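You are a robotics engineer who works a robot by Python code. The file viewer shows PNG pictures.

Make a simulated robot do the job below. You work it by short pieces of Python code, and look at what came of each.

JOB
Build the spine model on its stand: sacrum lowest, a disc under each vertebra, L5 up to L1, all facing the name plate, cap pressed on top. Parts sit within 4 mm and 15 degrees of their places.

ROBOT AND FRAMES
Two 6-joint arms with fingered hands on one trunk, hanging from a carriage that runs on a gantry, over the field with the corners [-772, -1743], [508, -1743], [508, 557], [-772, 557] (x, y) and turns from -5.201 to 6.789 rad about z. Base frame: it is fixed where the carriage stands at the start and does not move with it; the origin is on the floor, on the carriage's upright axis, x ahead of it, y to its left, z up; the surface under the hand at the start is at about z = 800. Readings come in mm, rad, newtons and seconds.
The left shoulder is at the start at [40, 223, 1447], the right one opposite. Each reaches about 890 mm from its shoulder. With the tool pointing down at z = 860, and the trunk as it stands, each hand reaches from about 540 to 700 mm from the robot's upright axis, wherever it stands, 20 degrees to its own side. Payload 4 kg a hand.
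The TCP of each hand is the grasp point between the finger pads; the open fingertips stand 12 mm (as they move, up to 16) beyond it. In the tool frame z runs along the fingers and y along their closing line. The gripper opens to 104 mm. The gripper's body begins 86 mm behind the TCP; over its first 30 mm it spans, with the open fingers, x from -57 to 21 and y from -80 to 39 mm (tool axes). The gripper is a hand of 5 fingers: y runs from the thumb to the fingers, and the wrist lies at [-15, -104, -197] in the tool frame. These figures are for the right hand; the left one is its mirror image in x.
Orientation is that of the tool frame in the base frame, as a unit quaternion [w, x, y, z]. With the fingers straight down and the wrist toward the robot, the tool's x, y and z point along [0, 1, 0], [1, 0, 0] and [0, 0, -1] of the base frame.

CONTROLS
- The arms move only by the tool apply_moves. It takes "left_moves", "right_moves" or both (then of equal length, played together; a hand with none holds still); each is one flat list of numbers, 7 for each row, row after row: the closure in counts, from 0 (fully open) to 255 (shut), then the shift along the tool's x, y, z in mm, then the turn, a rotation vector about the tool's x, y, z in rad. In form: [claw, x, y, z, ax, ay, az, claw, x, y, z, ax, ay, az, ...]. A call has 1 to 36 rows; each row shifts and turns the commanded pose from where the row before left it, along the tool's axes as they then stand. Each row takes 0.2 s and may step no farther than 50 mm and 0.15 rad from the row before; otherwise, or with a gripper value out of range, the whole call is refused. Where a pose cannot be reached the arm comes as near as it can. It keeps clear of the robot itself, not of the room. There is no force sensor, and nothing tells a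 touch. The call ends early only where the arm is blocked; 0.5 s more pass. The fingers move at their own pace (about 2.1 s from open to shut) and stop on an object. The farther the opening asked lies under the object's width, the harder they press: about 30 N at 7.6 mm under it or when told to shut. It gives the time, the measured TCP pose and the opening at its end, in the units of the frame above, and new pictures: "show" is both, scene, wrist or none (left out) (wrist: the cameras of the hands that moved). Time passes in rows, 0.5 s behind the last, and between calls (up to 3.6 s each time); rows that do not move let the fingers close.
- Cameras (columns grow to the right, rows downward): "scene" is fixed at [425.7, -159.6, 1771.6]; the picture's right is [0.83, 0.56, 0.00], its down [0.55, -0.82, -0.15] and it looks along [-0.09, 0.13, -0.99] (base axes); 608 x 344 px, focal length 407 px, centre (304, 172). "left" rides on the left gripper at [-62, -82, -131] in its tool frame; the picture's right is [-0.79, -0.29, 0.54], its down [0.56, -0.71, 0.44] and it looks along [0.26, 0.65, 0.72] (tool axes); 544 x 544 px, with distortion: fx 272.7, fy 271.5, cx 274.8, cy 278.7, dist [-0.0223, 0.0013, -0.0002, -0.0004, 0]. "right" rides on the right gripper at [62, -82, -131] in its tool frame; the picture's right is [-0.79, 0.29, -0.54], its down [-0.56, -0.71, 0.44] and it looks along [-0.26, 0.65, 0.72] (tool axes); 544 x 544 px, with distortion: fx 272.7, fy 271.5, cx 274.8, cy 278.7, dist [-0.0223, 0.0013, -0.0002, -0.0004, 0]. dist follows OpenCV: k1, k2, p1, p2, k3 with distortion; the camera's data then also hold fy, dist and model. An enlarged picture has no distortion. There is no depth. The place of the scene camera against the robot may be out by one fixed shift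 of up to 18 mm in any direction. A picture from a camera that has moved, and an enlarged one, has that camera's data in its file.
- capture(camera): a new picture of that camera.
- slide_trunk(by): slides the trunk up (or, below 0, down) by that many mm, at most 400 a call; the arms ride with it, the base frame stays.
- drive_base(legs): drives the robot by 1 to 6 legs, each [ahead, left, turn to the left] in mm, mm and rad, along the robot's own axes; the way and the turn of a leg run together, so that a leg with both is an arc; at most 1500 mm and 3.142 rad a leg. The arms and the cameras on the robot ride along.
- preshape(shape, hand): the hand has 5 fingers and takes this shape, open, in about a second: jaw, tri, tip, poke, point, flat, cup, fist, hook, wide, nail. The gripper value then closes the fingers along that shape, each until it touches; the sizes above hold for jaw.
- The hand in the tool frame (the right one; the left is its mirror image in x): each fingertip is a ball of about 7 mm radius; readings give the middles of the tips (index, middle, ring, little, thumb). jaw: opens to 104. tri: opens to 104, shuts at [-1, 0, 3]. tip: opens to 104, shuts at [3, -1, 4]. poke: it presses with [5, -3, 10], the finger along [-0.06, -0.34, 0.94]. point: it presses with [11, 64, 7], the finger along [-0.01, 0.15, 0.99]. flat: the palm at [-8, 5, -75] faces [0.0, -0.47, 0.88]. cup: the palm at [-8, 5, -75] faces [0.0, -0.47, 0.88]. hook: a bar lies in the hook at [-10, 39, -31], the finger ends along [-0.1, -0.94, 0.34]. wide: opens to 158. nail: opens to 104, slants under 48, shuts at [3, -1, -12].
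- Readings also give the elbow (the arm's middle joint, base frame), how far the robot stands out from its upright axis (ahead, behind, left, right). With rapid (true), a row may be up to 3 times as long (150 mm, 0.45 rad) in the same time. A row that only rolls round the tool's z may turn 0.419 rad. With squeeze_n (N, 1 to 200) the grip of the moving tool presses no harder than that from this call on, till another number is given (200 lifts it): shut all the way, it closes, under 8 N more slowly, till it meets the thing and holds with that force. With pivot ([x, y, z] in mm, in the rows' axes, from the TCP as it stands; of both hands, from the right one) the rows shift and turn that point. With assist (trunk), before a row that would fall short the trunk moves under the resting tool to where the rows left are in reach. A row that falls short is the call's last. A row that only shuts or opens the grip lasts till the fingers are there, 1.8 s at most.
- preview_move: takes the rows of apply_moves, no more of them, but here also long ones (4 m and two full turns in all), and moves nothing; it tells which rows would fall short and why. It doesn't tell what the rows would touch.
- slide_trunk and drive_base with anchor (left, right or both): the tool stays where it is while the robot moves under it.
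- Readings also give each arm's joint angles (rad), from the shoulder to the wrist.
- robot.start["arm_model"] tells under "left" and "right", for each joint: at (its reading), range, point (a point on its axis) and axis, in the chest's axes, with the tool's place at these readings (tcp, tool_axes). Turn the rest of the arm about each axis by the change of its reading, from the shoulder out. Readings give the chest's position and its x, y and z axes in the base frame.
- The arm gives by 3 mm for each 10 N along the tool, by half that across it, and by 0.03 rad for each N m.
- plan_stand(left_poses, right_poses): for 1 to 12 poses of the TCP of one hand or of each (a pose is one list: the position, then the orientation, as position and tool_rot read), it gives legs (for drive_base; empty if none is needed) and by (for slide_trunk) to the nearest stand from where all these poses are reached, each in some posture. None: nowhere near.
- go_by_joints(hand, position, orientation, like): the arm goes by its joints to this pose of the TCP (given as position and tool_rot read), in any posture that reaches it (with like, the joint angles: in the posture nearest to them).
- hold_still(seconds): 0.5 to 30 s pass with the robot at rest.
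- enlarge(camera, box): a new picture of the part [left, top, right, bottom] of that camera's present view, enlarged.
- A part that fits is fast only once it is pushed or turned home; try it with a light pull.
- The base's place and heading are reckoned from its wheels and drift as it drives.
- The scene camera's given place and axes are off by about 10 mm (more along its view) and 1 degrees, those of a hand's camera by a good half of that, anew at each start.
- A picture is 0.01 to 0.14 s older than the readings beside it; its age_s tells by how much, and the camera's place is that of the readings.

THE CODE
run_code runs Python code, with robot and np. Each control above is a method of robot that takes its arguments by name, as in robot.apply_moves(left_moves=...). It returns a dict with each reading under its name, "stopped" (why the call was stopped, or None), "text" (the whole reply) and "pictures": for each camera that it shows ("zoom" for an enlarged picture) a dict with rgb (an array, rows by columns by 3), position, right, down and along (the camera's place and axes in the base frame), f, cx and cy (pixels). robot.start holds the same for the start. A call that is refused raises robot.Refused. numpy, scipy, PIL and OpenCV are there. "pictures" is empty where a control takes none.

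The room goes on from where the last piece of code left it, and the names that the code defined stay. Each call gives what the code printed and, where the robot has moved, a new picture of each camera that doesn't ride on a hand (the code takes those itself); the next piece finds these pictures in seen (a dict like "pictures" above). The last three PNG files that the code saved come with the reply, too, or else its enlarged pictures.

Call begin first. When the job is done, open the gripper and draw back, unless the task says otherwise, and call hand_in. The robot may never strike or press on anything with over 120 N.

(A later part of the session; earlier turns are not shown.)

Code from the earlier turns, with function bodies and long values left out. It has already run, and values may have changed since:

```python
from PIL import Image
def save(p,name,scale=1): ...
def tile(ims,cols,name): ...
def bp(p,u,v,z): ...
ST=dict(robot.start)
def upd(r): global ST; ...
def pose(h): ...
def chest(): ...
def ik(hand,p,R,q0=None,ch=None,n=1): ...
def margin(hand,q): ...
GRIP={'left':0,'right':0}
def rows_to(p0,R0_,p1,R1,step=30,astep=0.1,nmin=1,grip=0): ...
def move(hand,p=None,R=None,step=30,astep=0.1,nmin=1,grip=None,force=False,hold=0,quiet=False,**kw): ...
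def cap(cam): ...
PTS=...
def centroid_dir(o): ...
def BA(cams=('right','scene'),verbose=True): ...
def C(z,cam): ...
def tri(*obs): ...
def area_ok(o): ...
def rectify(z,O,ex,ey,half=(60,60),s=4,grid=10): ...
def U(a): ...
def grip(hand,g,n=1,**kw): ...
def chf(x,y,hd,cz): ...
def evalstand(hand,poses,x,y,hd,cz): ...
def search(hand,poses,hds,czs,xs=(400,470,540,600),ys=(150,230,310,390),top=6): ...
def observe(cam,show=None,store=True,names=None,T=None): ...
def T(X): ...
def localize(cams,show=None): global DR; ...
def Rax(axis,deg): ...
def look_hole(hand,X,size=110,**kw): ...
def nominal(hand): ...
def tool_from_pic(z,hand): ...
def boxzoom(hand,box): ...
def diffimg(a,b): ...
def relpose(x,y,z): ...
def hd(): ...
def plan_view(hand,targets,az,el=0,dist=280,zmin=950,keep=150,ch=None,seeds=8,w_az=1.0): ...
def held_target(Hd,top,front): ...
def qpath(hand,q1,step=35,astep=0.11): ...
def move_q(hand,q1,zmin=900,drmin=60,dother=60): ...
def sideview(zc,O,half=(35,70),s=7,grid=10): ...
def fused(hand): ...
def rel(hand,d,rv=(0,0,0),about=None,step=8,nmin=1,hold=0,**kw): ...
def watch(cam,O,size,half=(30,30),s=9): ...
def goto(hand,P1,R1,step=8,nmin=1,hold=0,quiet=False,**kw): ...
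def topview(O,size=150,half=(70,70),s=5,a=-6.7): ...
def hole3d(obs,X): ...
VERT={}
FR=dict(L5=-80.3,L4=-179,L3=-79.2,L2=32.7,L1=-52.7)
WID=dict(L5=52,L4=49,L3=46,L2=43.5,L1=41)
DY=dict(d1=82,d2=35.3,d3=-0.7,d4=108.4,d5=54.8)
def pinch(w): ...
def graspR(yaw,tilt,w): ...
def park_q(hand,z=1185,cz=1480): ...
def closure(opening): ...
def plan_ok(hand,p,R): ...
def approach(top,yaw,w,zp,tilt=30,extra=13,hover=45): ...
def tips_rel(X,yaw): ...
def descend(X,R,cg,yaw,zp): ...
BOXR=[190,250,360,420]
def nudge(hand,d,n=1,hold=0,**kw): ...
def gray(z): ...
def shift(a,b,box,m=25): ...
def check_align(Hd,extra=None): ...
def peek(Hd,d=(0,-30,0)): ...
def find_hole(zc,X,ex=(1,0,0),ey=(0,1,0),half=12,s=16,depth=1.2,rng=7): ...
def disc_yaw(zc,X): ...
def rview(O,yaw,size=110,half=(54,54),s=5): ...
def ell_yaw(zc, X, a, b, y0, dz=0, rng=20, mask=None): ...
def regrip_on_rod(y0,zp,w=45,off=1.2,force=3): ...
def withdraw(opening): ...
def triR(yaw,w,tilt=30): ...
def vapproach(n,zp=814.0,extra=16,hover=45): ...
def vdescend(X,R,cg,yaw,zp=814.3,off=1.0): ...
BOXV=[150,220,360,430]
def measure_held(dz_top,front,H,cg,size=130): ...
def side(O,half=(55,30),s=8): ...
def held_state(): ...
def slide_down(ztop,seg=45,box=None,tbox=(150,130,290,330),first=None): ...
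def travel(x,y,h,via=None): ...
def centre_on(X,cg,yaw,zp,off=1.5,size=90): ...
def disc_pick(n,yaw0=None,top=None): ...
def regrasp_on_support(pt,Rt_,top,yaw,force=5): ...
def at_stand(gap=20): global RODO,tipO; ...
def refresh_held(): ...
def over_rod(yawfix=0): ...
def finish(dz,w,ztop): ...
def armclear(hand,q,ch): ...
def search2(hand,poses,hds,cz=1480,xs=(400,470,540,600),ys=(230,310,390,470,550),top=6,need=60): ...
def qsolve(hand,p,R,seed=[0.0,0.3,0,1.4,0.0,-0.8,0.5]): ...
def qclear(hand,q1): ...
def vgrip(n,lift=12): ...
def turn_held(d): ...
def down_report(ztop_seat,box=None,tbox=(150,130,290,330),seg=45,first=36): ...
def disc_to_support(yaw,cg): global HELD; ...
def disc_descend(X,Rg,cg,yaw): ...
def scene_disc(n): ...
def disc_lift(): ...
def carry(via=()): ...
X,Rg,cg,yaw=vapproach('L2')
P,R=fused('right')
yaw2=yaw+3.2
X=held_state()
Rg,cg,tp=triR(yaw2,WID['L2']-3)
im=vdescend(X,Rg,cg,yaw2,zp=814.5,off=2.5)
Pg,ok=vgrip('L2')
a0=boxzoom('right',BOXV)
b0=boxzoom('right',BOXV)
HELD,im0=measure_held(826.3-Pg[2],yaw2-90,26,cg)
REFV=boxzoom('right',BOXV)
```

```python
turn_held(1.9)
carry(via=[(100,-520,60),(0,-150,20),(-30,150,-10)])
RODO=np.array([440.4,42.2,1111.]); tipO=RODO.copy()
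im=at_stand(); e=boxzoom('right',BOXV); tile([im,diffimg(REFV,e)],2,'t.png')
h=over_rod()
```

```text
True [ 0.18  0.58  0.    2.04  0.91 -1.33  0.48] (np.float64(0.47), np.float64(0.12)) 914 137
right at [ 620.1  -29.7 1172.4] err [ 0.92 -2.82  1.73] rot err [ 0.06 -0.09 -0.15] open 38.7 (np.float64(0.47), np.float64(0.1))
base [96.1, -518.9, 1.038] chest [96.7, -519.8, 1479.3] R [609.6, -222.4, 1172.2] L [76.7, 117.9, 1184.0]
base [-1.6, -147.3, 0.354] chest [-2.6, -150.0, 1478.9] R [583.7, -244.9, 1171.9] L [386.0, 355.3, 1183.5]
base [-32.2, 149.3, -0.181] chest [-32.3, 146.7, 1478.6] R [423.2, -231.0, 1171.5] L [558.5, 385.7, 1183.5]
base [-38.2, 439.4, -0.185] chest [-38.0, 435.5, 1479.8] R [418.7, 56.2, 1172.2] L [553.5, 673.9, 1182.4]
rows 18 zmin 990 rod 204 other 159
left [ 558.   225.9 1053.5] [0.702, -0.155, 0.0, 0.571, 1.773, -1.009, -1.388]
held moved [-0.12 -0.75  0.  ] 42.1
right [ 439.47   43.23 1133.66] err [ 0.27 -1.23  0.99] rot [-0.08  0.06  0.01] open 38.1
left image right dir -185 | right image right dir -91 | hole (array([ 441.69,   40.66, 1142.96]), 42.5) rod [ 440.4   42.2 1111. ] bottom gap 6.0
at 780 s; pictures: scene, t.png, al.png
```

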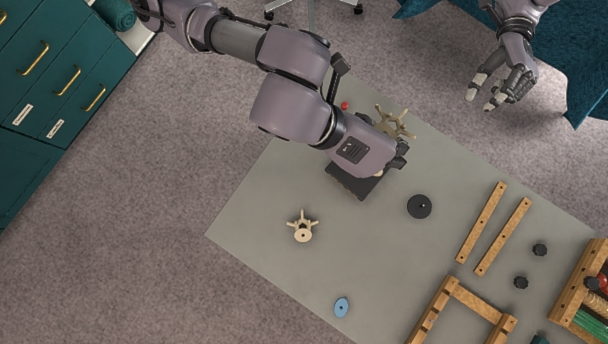

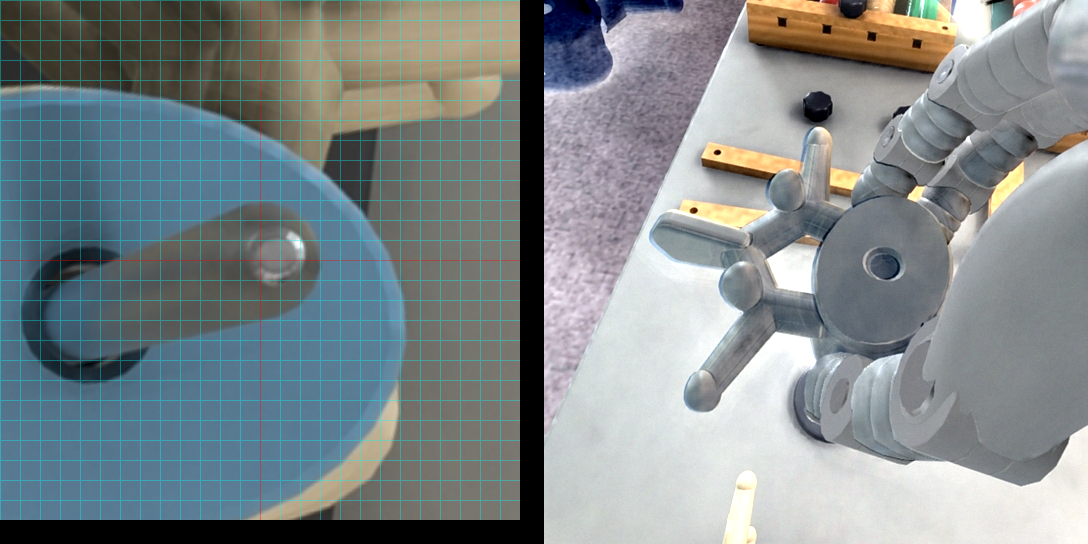

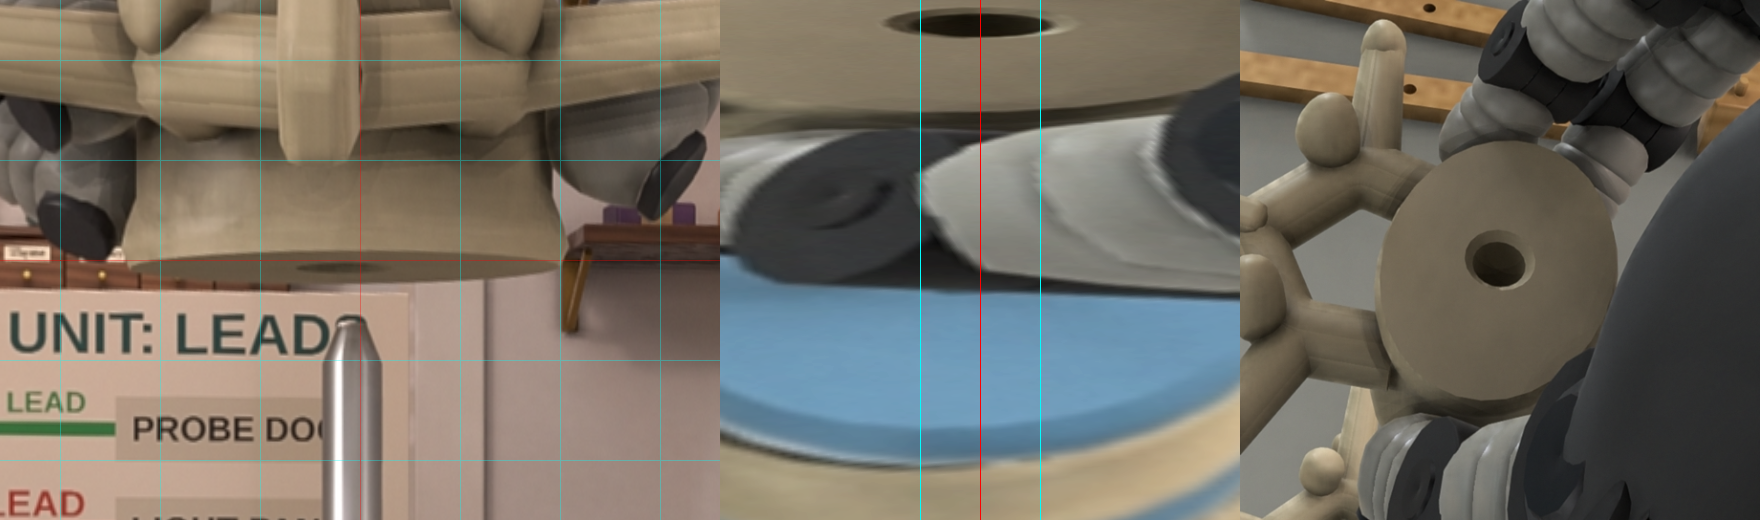

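```python
RODO=np.array([440.6,42.5,1111.])
nudge('right',[-0.8,1.6,-1],1,hold=1)
down_report(1059)
```

```text
top [ 441.05   42.33 1106.14] shift px [-0.18  1.33] open 39.0
top [ 440.66   42.67 1063.83] shift px [-0.17  1.49] open 37.9
at 785 s; pictures: scene, z.png
```

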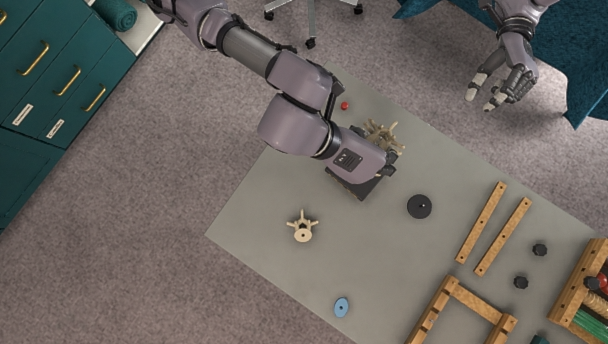

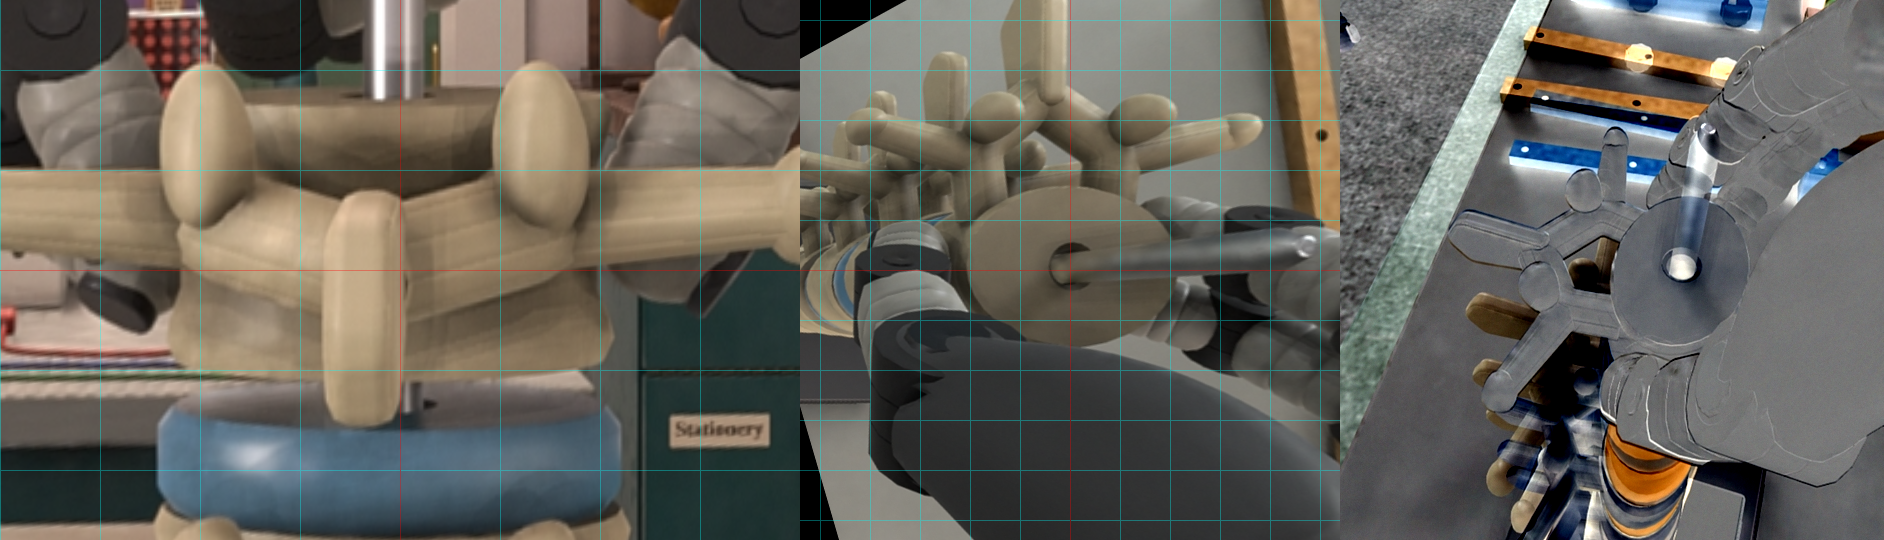

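```python
zS=finish(5.3,43.5,1059.5); STACK=1064
Image.open('z.png').save('f.png')
upd(robot.preshape(shape='tip',hand='right')); GRIP['right']=0
travel(79,94,15)
p=localize(['right','left'])
y,c=scene_disc('d4'); print(y,c); DY['d4']=y if y<0 else y-180
def arm_path_clear(hand,p,R,p0=None,R0_=None,q=None):
    if p0 is None: p0,R0_=pose(hand); q=np.array(ST[hand+'_joint angles'])
    rows,path=rows_to(p0,R0_,np.array(p,float),R); m=999; mg=9
    for pp,RR in path:
        q,e=ik(hand,pp,RR,q0=q); m=min(m,armclear(hand,q,chest())); mg=min(mg,margin(hand,q) if e<1 else -1)
    return round(m),round(mg,2),q
Rg,cg=graspR(DY['d4'],30,45); tg=T(PTS['d4'])+[0,0,4]-Rg@cg
r1=arm_path_clear('right',tg+[0,0,110],Rg); print(r1)
r2=arm_path_clear('right',tg,Rg,tg+[0,0,110],Rg,r1[2]); print(r2)
R2,_=graspR(FR['L1']+90,30,45); print(arm_path_clear('right',T(VERT['L1'])+[0,0,30],R2,tg+[0,0,48],Rg,r2[2]))
```

```text
rows 18 zmin 1010 rod 235 other 375
left [ 556.1  674.1 1184.9] [0.333, 0.689, 0.0, 1.806, 1.182, -1.382, 0.253]
rows 6 zmin 1173 rod 86 other 621
right [ 431.6    7.3 1186.8] [0.328, 0.688, 0.0, 1.822, 1.171, -1.386, 0.262]
base [81.5, 97.1, 0.264] chest [80.8, 94.7, 1481.4] R [689.3, -92.1, 1187.4] L [516.7, 562.1, 1185.3]
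right []
left []
no landmarks
24.53206358502738 [ 584.83 -249.64]
(69, -1, array([ 0.4 ,  0.13,  0.  ,  0.87, -0.38, -1.85, -3.  ]))
(58, -1, array([ 0.65,  0.1 ,  0.  ,  0.08, -0.4 , -1.34, -2.87]))
(73, -1, array([-0.46,  0.62,  0.  ,  1.61,  1.44, -0.77, -0.54]))
at 805 s; pictures: scene, z.png, f.png
```

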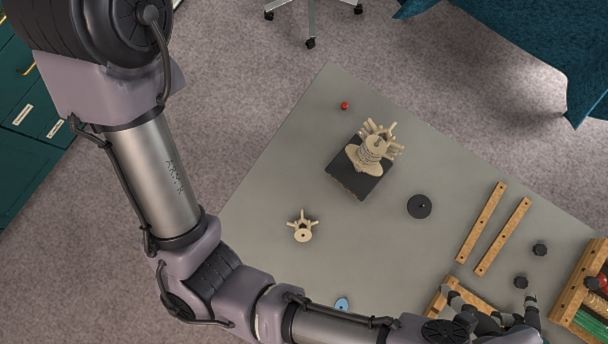

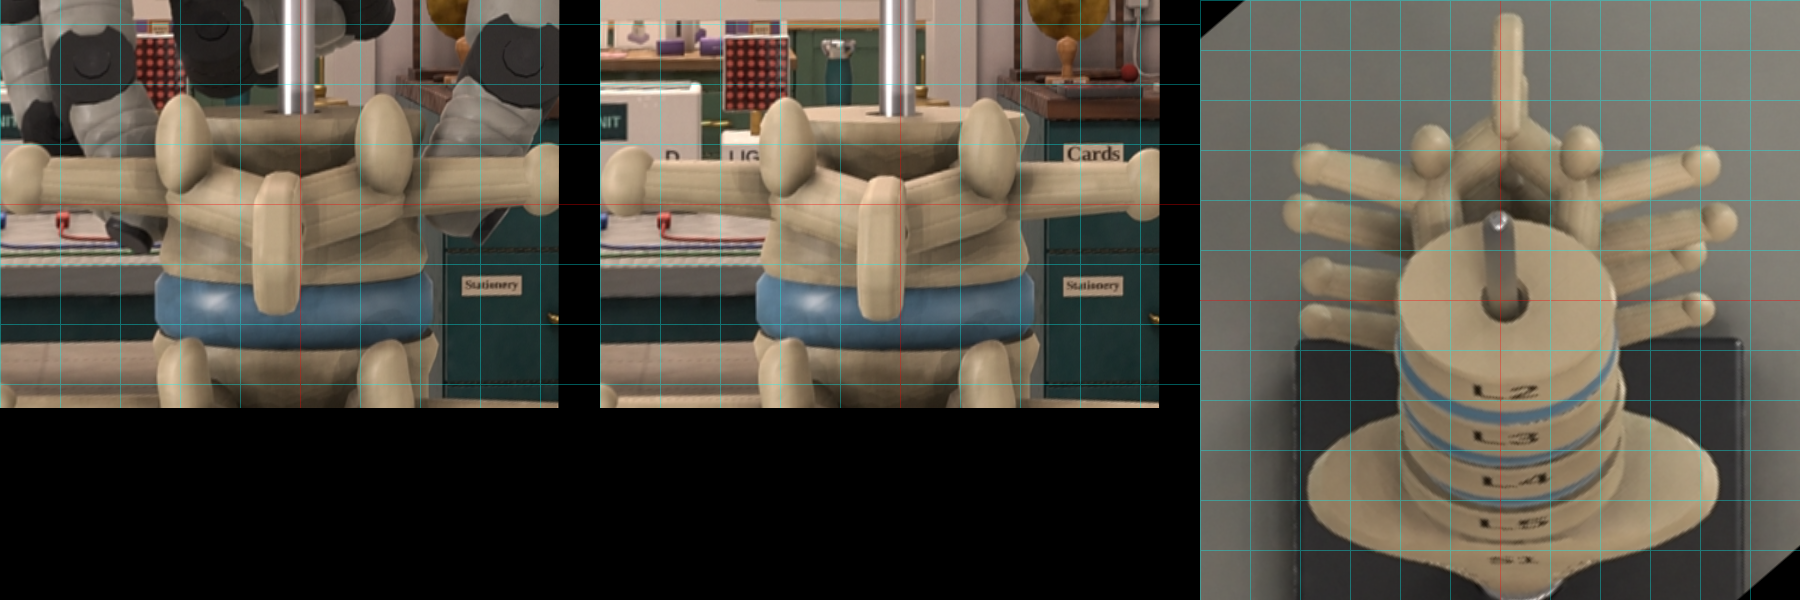

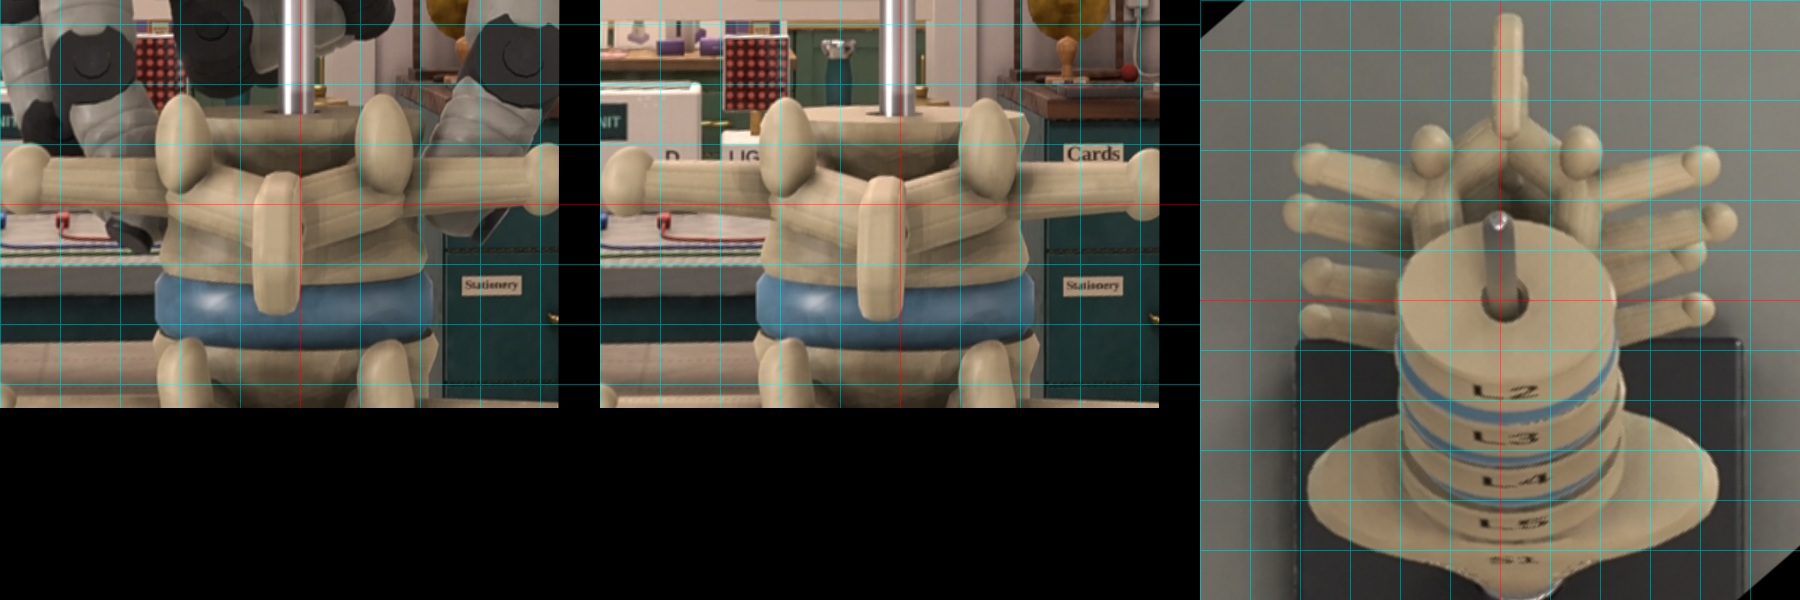

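```python
DY['d4']=-71.6; DR=np.array([0.5,0.3,0.])
Rg,cg=graspR(DY['d4'],30,45); tg=T(PTS['d4'])+[0,0,4]-Rg@cg
r1=arm_path_clear('right',tg+[0,0,110],Rg); print(r1)
q1=qsolve('right',tg+[0,0,110],Rg,[-0.2,0.2,0,1.5,-0.3,-0.8,1.7]); print(q1,qclear('right',q1))
r2=arm_path_clear('right',tg,Rg,tg+[0,0,110],Rg,q1); print(r2)
R2,_=graspR(FR['L1']+90,30,45); print(arm_path_clear('right',T(VERT['L1'])+[0,0,30],R2,tg+[0,0,48],Rg,r2[2]))
```

```text
(114, np.float64(0.51), array([-0.25,  0.27,  0.  ,  1.57, -0.5 , -1.02,  2.15]))
[-0.25  0.27  0.    1.57 -0.5  -1.02  2.15] 114
(112, np.float64(0.55), array([-0.11,  0.2 ,  0.  ,  1.03, -0.78, -0.68,  2.45]))
(111, np.float64(0.32), array([-0.46,  0.62,  0.  ,  1.61,  1.44, -0.77, -0.54]))
at 805 s; pictures: none, as the robot has not moved
```

```python
X,Rg,cg,im=approach(np.r_[PTS['d4'][:2],810.5],DY['d4'],45,809.3); yaw=DY['d4']+DR[2]
X=disc_descend(X,Rg,cg,yaw)
```

```text
((True, array([-0.25,  0.27,  0.  ,  1.57, -0.5 , -1.02,  2.15]), (np.float64(0.51), np.float64(0.12))), (911, 168))
hole (array([ 585.78, -256.56,  810.5 ]), 41.6) vs predicted [ 587.78 -256.38  810.5 ] open 59.2
(array([ 585.78, -256.5 ,  810.5 ]), 41.8)
centre nudge [-1.97  0.97 -4.04] (array([ 584.66, -255.38,  810.11]), 48.6)
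0 812.2 [-0.02 -0.04] [ 0.03 -0.04]
1 811.3 [-0.01 -0.05] [ 0.01 -0.05]
2 811.4 [-0.01 -0.05] [ 0.03 -0.05]
3 810.9 [-0.4  -0.29] [ 0.03 -0.04]
at 817 s; pictures: scene, z.png
```

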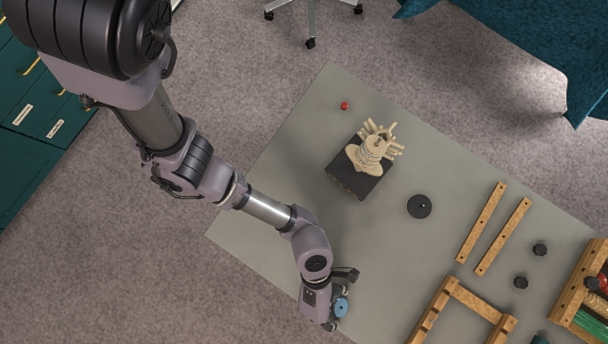

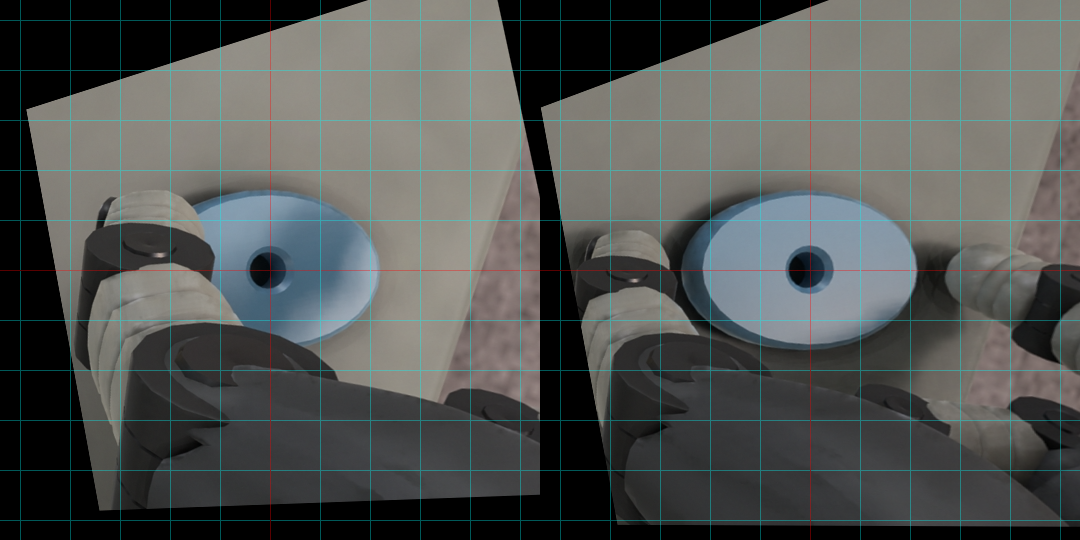

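```python
DR=np.array([-0.5,0.3,0.])
pt,Rt_,L1top=disc_to_support(yaw,cg)
HELD=regrasp_on_support(pt,Rt_,L1top+[0,0,10],FR['L1']+90+DR[2])
```

```text
grip z 810.6127073138032 open 41.3 40.8 shift [ 2.09 -0.26]
held {'top': array([ 3.45, -2.25,  2.22]), 'up': array([ 0.49, -0.05, -0.87]), 'front': array([-0.86,  0.13, -0.5 ]), 'H': 10} score 44.9
((True, array([-0.46,  0.63,  0.  ,  1.62,  1.45, -0.77, -0.54]), (np.float64(0.32), np.float64(0.24))), (848, 169))
right at [ 424.7 -169.8  862. ] err [0.06 1.87 3.39] rot err [ 0.05 -0.2  -0.15] open 0.0 (np.float64(0.32), np.float64(0.19))
open 0.0
Traceback (most recent call last):
  File "code124", line 3, in <module>
    pt,Rt_,L1top=disc_to_support(yaw,cg)
                 ~~~~~~~~~~~~~~~^^^^^^^^
  File "code100", line 11, in disc_to_support
    print('open',ST['right_opening']); assert ST['right_opening']>37
                                              ^^^^^^^^^^^^^^^^^^^^^^
AssertionError
at 828 s; pictures: scene, 1696_zoom.png, 1699_zoom.png, 1701_zoom.png
```

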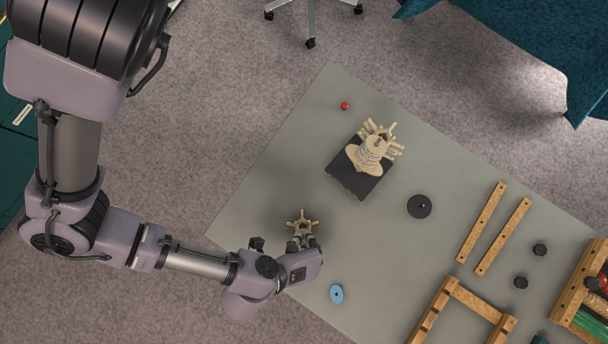

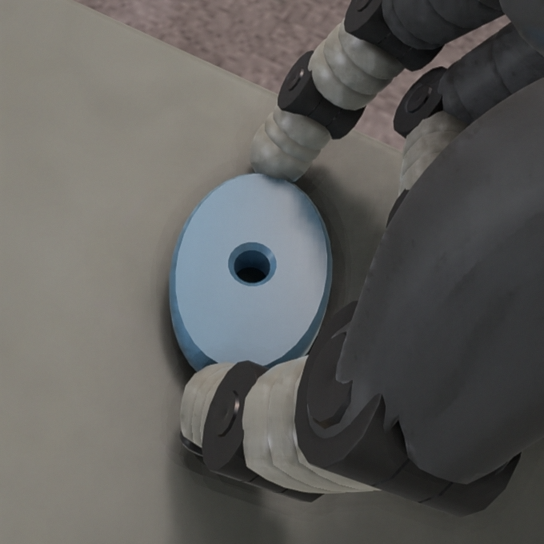

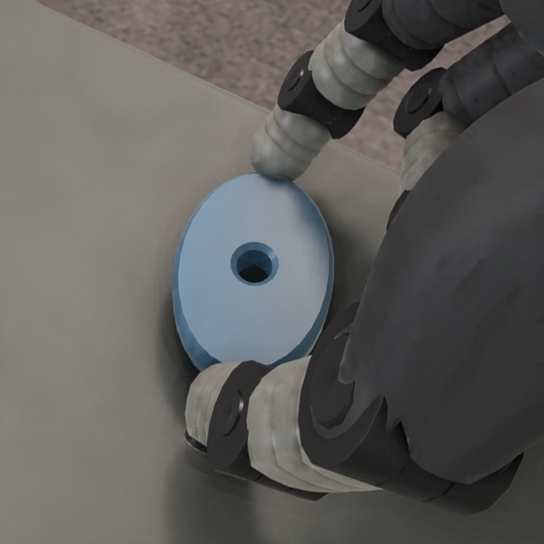

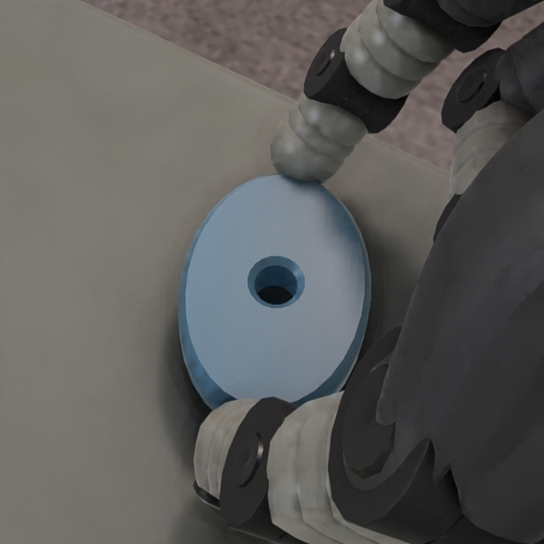

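```python
GRIP['right']=closure(58); nudge('right',[0,0,60],4,hold=3)
Sc=C(cap('scene'),'scene'); c=bp(Sc,336.5,294,808); PTS['d4'][:2]=c[:2]
y,c=scene_disc('d4'); print(y,c); PTS['d4'][:2]=c
im1,zS=topview([500,-220,810],size=240,half=(120,80),s=4,a=0); save({'rgb':im1},'z.png')
for yy in (y,y+180):
    print(yy); Rg,cg=graspR(yy,30,45); R2,_=graspR(FR['L1']+90,30,45)
    o=search2('right',[(PTS['d4']+[0,0,5],Rg),(PTS['d4']+[0,0,130],Rg),(VERT['L1']+[0,0,30],R2),(VERT['L1']+[0,0,5],R2)],(0,15,30,45,60,75),xs=(340,400,470,540),ys=(150,230,310,390,470),top=3)
```

```text
-40.42516988422801 [ 561.9  -237.42]
-40.42516988422801
(0.53, 72, -70, 30, 340, 390, 111, array([-0.55,  0.31,  0.  ,  1.72,  0.98, -0.61, -0.22]))
(0.53, -53, -188, 45, 400, 470, 111, array([-0.34,  0.34,  0.  ,  1.55,  0.83, -0.53,  0.11]))
(0.52, 20, -100, 30, 400, 390, 111, array([-0.39,  0.28,  0.  ,  1.63,  0.93, -0.68, -0.18]))
139.574830115772
(0.11, 123, -377, 60, 340, 310, 111, array([-0.44, -0.23,  0.  ,  1.58, -0.07, -0.39,  0.59]))
(0.11, 174, -486, 75, 340, 310, 111, array([-0.35, -0.25,  0.  ,  1.37, -0.81, -0.32,  1.49]))
at 829 s; pictures: scene, z.png
```

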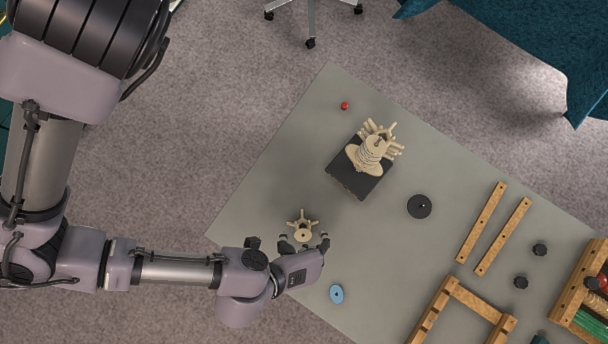

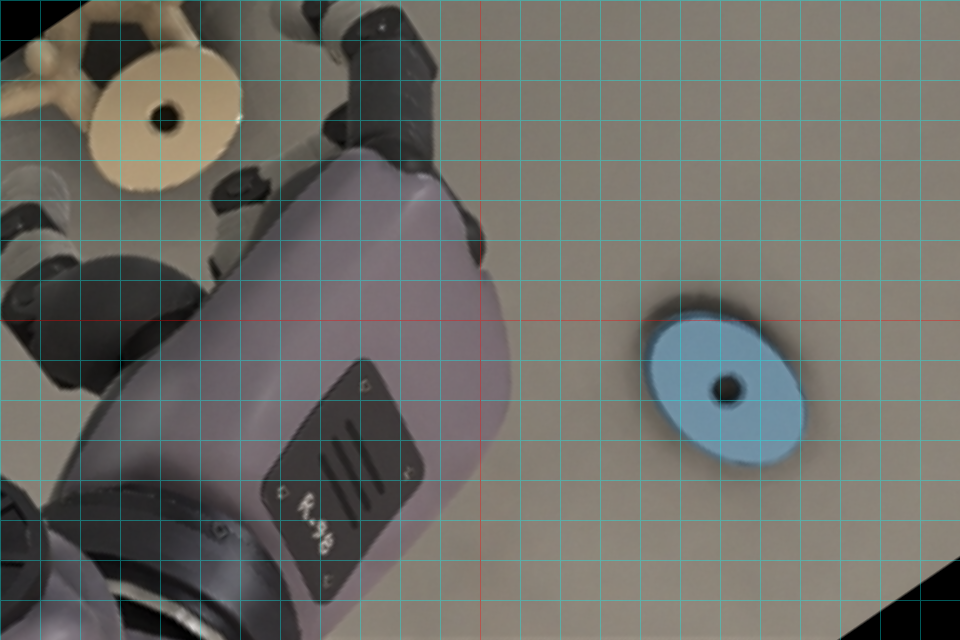

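```python
DY['d4']=-40.4
move('right',pose('right')[0]+[60,-40,120],quiet=True)
travel(20,-100,30)
X,Rg,cg,im=approach(np.r_[PTS['d4'][:2],810.5],DY['d4'],45,809.3); yaw=DY['d4']+DR[2]
X=disc_descend(X,Rg,cg,yaw)
```

```text
rows 12 zmin 1044 rod 212 other 620
right [ 689.5  -96.2 1186.7] [0.328, 0.696, 0.0, 1.81, 1.183, -1.377, 0.258]
base [19.8, -102.6, 0.523] chest [16.9, -103.9, 1480.0] R [654.4, -131.8, 1184.3] L [316.8, 459.9, 1184.5]
((True, array([-0.3 ,  0.13,  0.  ,  1.66, -0.54, -0.87,  1.87]), (np.float64(0.5), np.float64(0.13))), (911, 207))
hole (array([ 562.21, -237.12,  810.5 ]), 41.7) vs predicted [ 561.4  -237.12  810.5 ] open 56.7
(array([ 562.21, -237.06,  810.5 ]), 41.0)
centre nudge [-1.88 -2.61 -2.67] (array([ 561.52, -236.44,  809.78]), 43.7)
0 812.4 [-0.01  0.05] [0.03 0.05]
1 812.3 [-0.    0.05] [0.03 0.05]
2 811.1 [0.   0.06] [0.03 0.06]
3 810.9 [-0.06  0.2 ] [0.04 0.07]
4 810.1 [-0.16 -0.18] [0.04 0.08]
5 809.9 [-0.39 -0.65] [0.05 0.07]
at 848 s; pictures: scene, z.png
```

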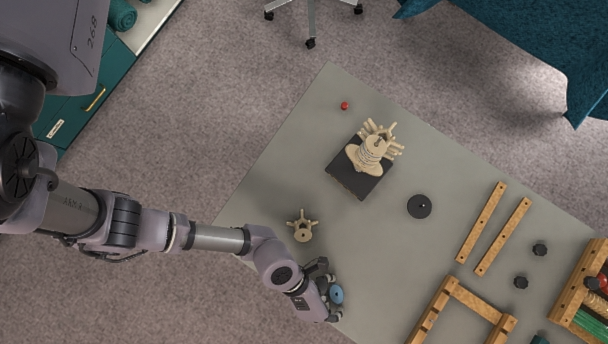

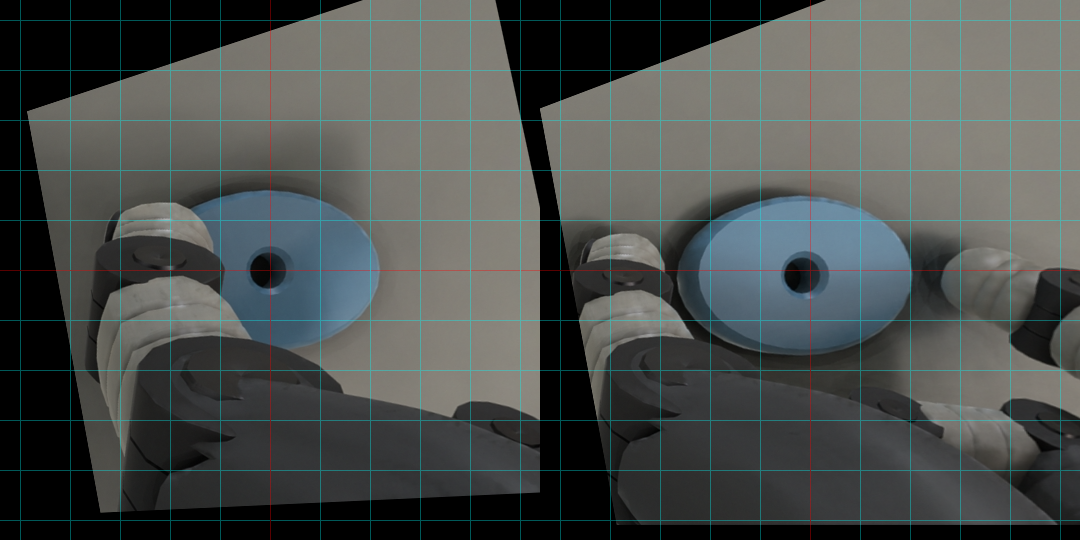

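```python
nudge('right',[0,0,0.7],1,hold=1)
Pg,ok,b,c=disc_lift(); assert ok
HELD,im0=measure_held(810.5-Pg[2],yaw-90,10,cg,90)
t0=held_state(); tN=np.array([495,-212,t0[2]])
for k in (1,2,3):
    pt,Rt_=held_target(HELD,t0+(tN-t0)*k/3,yaw-90+(37.3-yaw)*k/3)
    goto('right',pt,Rt_,step=4,nmin=12); assert ST['right_opening']>37
goto('right',pt+[0,0,Pg[2]+0.8-pt[2]],Rt_,step=3,hold=1)
GRIP['right']=closure(58); grip('right',closure(58),2); nudge('right',[0,0,15],3)
yaw=37.3; Rg,cg=graspR(yaw,30,45)
X=disc_descend(np.array([495,-212,810.5]),Rg,cg,yaw)
```

```text
grip z 810.0958128012182 open 41.2 41.3 shift [ 1.4  -1.94]
held {'top': array([ 3.39, -1.76,  1.61]), 'up': array([ 0.5 , -0.05, -0.86]), 'front': array([-0.85,  0.13, -0.51]), 'H': 10} score 38.7
right [ 538.78 -233.17  817.7 ] err [ 1.05  0.51 -0.58] rot [-0.18 -0.18 -0.18] open 41.3
right [ 517.43 -224.48  818.36] err [-0.81 -0.09  0.08] rot [0.47 0.24 0.08] open 41.3
right [ 498.12 -214.53  818.86] err [-0.25 -0.15  0.58] rot [-0.07  0.1   0.1 ] open 28.2
Traceback (most recent call last):
  File "code127", line 8, in <module>
    goto('right',pt,Rt_,step=4,nmin=12); assert ST['right_opening']>37
                                                ^^^^^^^^^^^^^^^^^^^^^^
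AssertionError
at 861 s; pictures: scene, 1758_zoom.png, 1761_zoom.png, 1763_zoom.png
```

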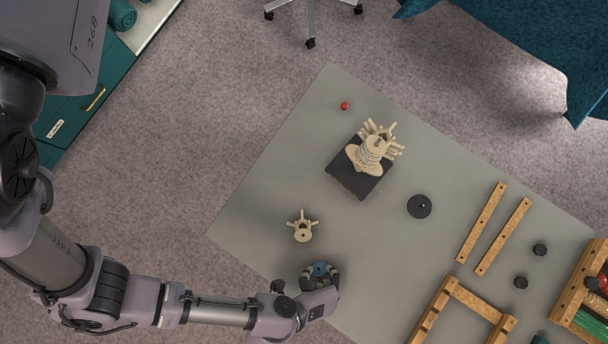

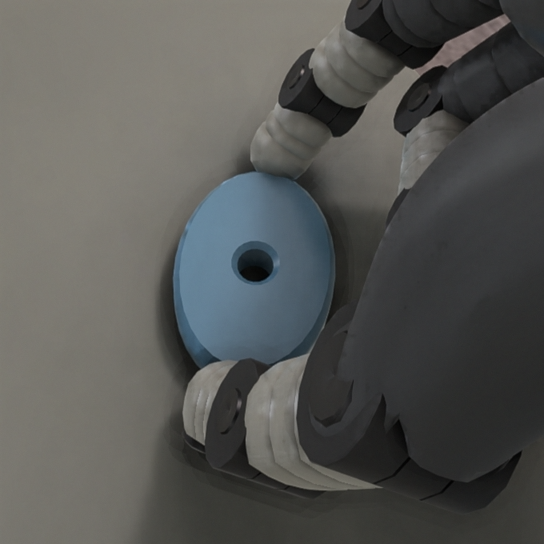

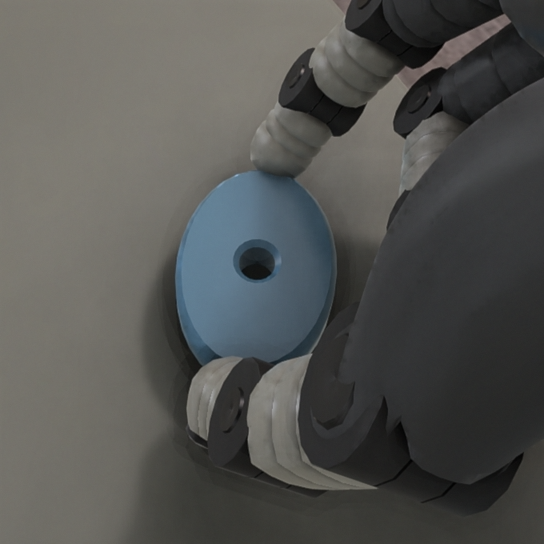

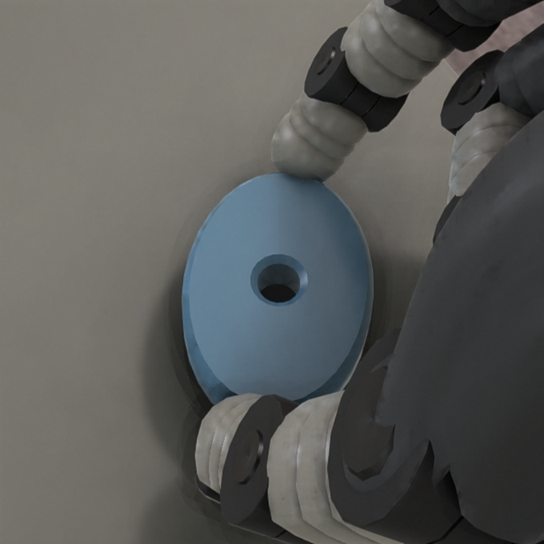

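```python
GRIP['right']=closure(58); nudge('right',[0,0,25],3,hold=3); nudge('right',list(U(37-90)*60+[0,0,30]),3)
PTS['d4'][:2]=[495,-210]
y,c=scene_disc('d4'); print(y,c); PTS['d4'][:2]=c
im1,zS=topview([470,-200,810],size=200,half=(90,70),s=4,a=0); save({'rgb':im1},'z.png')
```

```text
45.75035230150026 [ 496.67 -212.23]
at 863 s; pictures: scene, z.png
```

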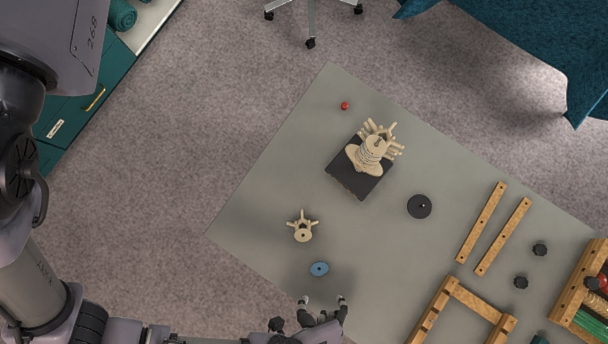

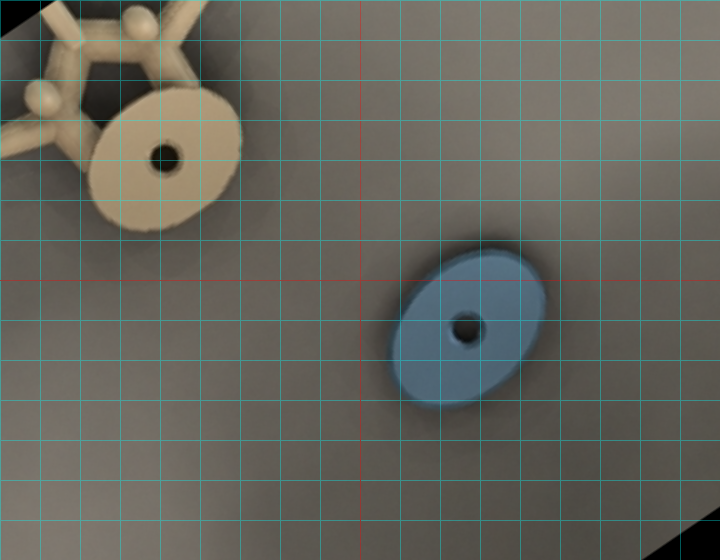

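```python
yaw=45.7; Rg,cg=graspR(yaw,30,45); X=np.r_[c,810.5]
goto('right',np.array([X[0],X[1],809.3+30])-Rg@cg,Rg,step=15,hold=2)
X=disc_descend(X,Rg,cg,yaw)
Image.open('z.png').save('d.png')
grip('right',closure(50),2); grip('right',255,3,squeeze_n=5.5)
Pg,_=fused('right'); print(Pg,ST['right_opening'],ST['right_fingertips'][0],ST['right_fingertips'][4])
b=boxzoom('right',BOXR); save(b,'b.png')
```

```text
right [ 502.51 -217.36  839.5 ] err [ 2.06 -1.2  -0.75] rot [-0.18 -0.18  0.04] open 57.7
(array([ 497.05, -212.6 ,  810.5 ]), 33.9)
centre nudge [-0.84  0.6  -2.75] (array([ 496.8 , -213.41,  810.18]), 32.3)
0 813.9 [ 0.01 -0.02] [ 0.02 -0.04]
1 812.7 [ 0.01 -0.04] [ 0.02 -0.03]
2 812.7 [0.   0.02] [-0.01 -0.01]
3 812.3 [0.   0.01] [ 0.01 -0.  ]
4 811.8 [0.   0.01] [0.02 0.01]
5 809.8 [-0.8   0.64] [0.02 0.03]
[ 499.84 -215.79  810.1 ] 42.4 [8.3, 27.5, 4.1] [1.6, -29.0, 2.6]
at 873 s; pictures: scene, z.png, d.png, b.png
```

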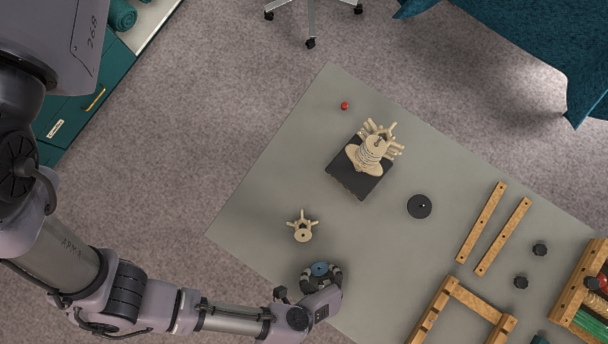

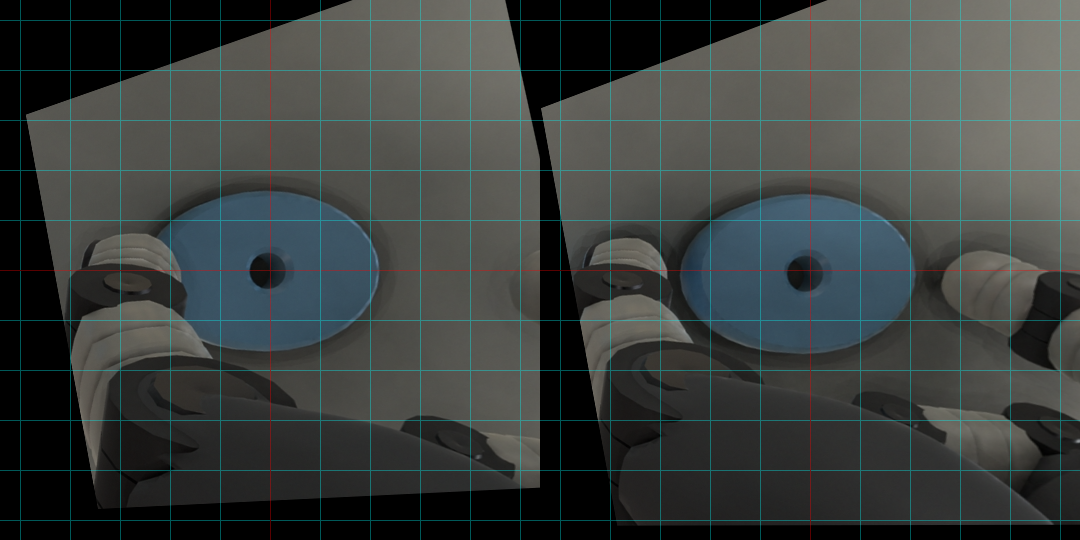

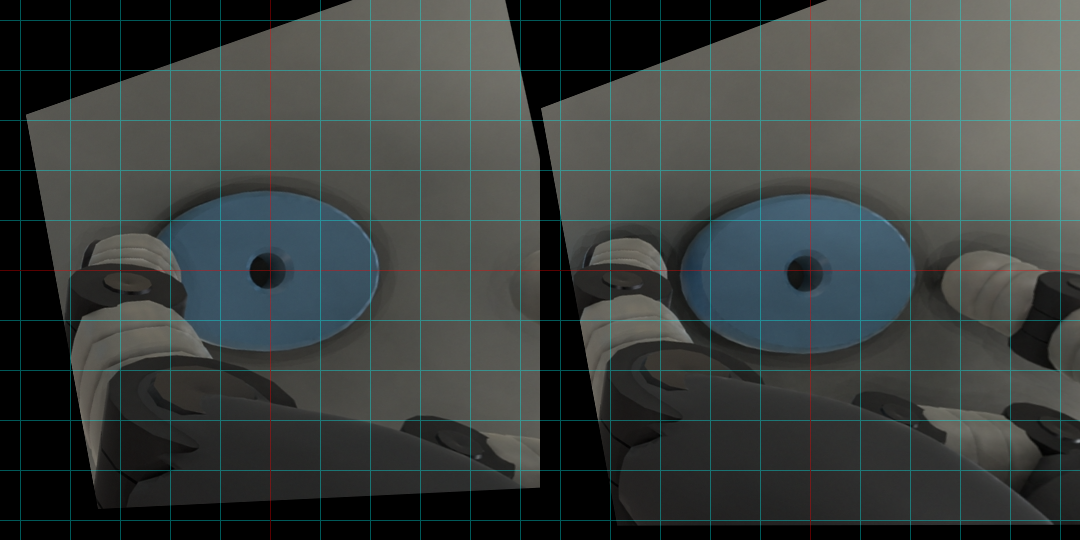

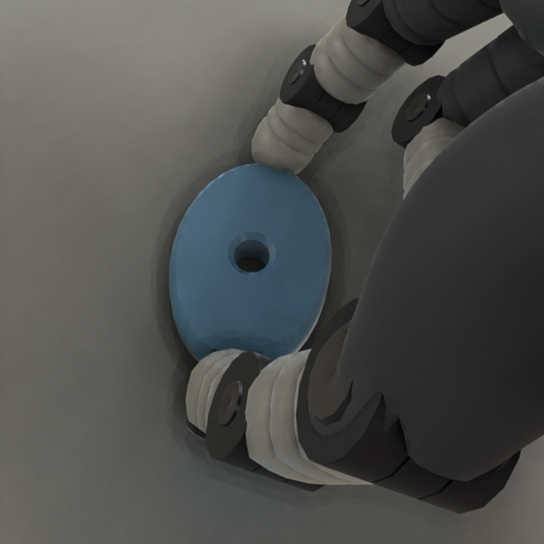

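```python
nudge('right',[0,0,5],3,hold=1)
c1=boxzoom('right',BOXR); o1=ST['right_opening']; upd(robot.hold_still(seconds=1.0)); c2=boxzoom('right',BOXR)
s1=shift(b,c1,(215,225,285,285)); s2=shift(c1,c2,(215,225,285,285)); print(s1,s2,o1,ST['right_opening'])
tile([c2['rgb'],diffimg(b,c1),diffimg(c1,c2)],3,'t.png')
assert np.abs(s1).max()<5 and np.abs(s2).max()<1 and ST['right_opening']>38
HELD,im0=measure_held(810.5-Pg[2],yaw-90,10,cg,90)
L1top=np.array([421.3,-169.3,826.5])
pt,Rt_=held_target(HELD,L1top+[0,0,10],FR['L1'])
P,R=pose('right'); r1,_=rows_to(P,R,np.array([P[0],P[1],pt[2]+6]),R,8,0.08,1,255); r2,_=rows_to(np.array([P[0],P[1],pt[2]+6]),R,pt+[0,0,6],Rt_,12,0.08,1,255)
upd(robot.apply_moves(right_moves=[x for row in r1+r2 for x in row])); print(ST['right_opening'],pose('right')[0],pt)
assert ST['right_opening']>37
HELD=regrasp_on_support(pt,Rt_,L1top+[0,0,10],FR['L1']+90)
```

```text
[0.5  0.88] [-0.07 -0.18] 41.8 41.8
held {'top': array([ 4.61, -0.58,  2.24]), 'up': array([ 0.5 , -0.06, -0.86]), 'front': array([-0.85,  0.13, -0.5 ]), 'H': 10} score 28.0
41.8 [ 424.4 -173.4  842.5] [ 424.31 -173.48  836.1 ]
right [ 423.4  -174.48  836.27] err [-0.92 -1.01 -0.03] rot [ 0.29 -0.28 -0.23] open 41.9
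centre nudge [-0.73  1.76 -2.58] (array([ 420.99, -168.74,  836.51]), 29.0)
yaw fit (63.8, 48.8, -0.5, -0.3, -0.3) 37.3
grip z 833.0188188012024 open 43.0 43.3 shift [ 0.8 -0.8]
held {'top': array([ 3.84, -1.03, -1.75]), 'up': array([ 0.5 , -0.05, -0.86]), 'front': array([-0.85,  0.14, -0.5 ]), 'H': 10} score 22.7
at 885 s; pictures: scene, t.png, z.png
```

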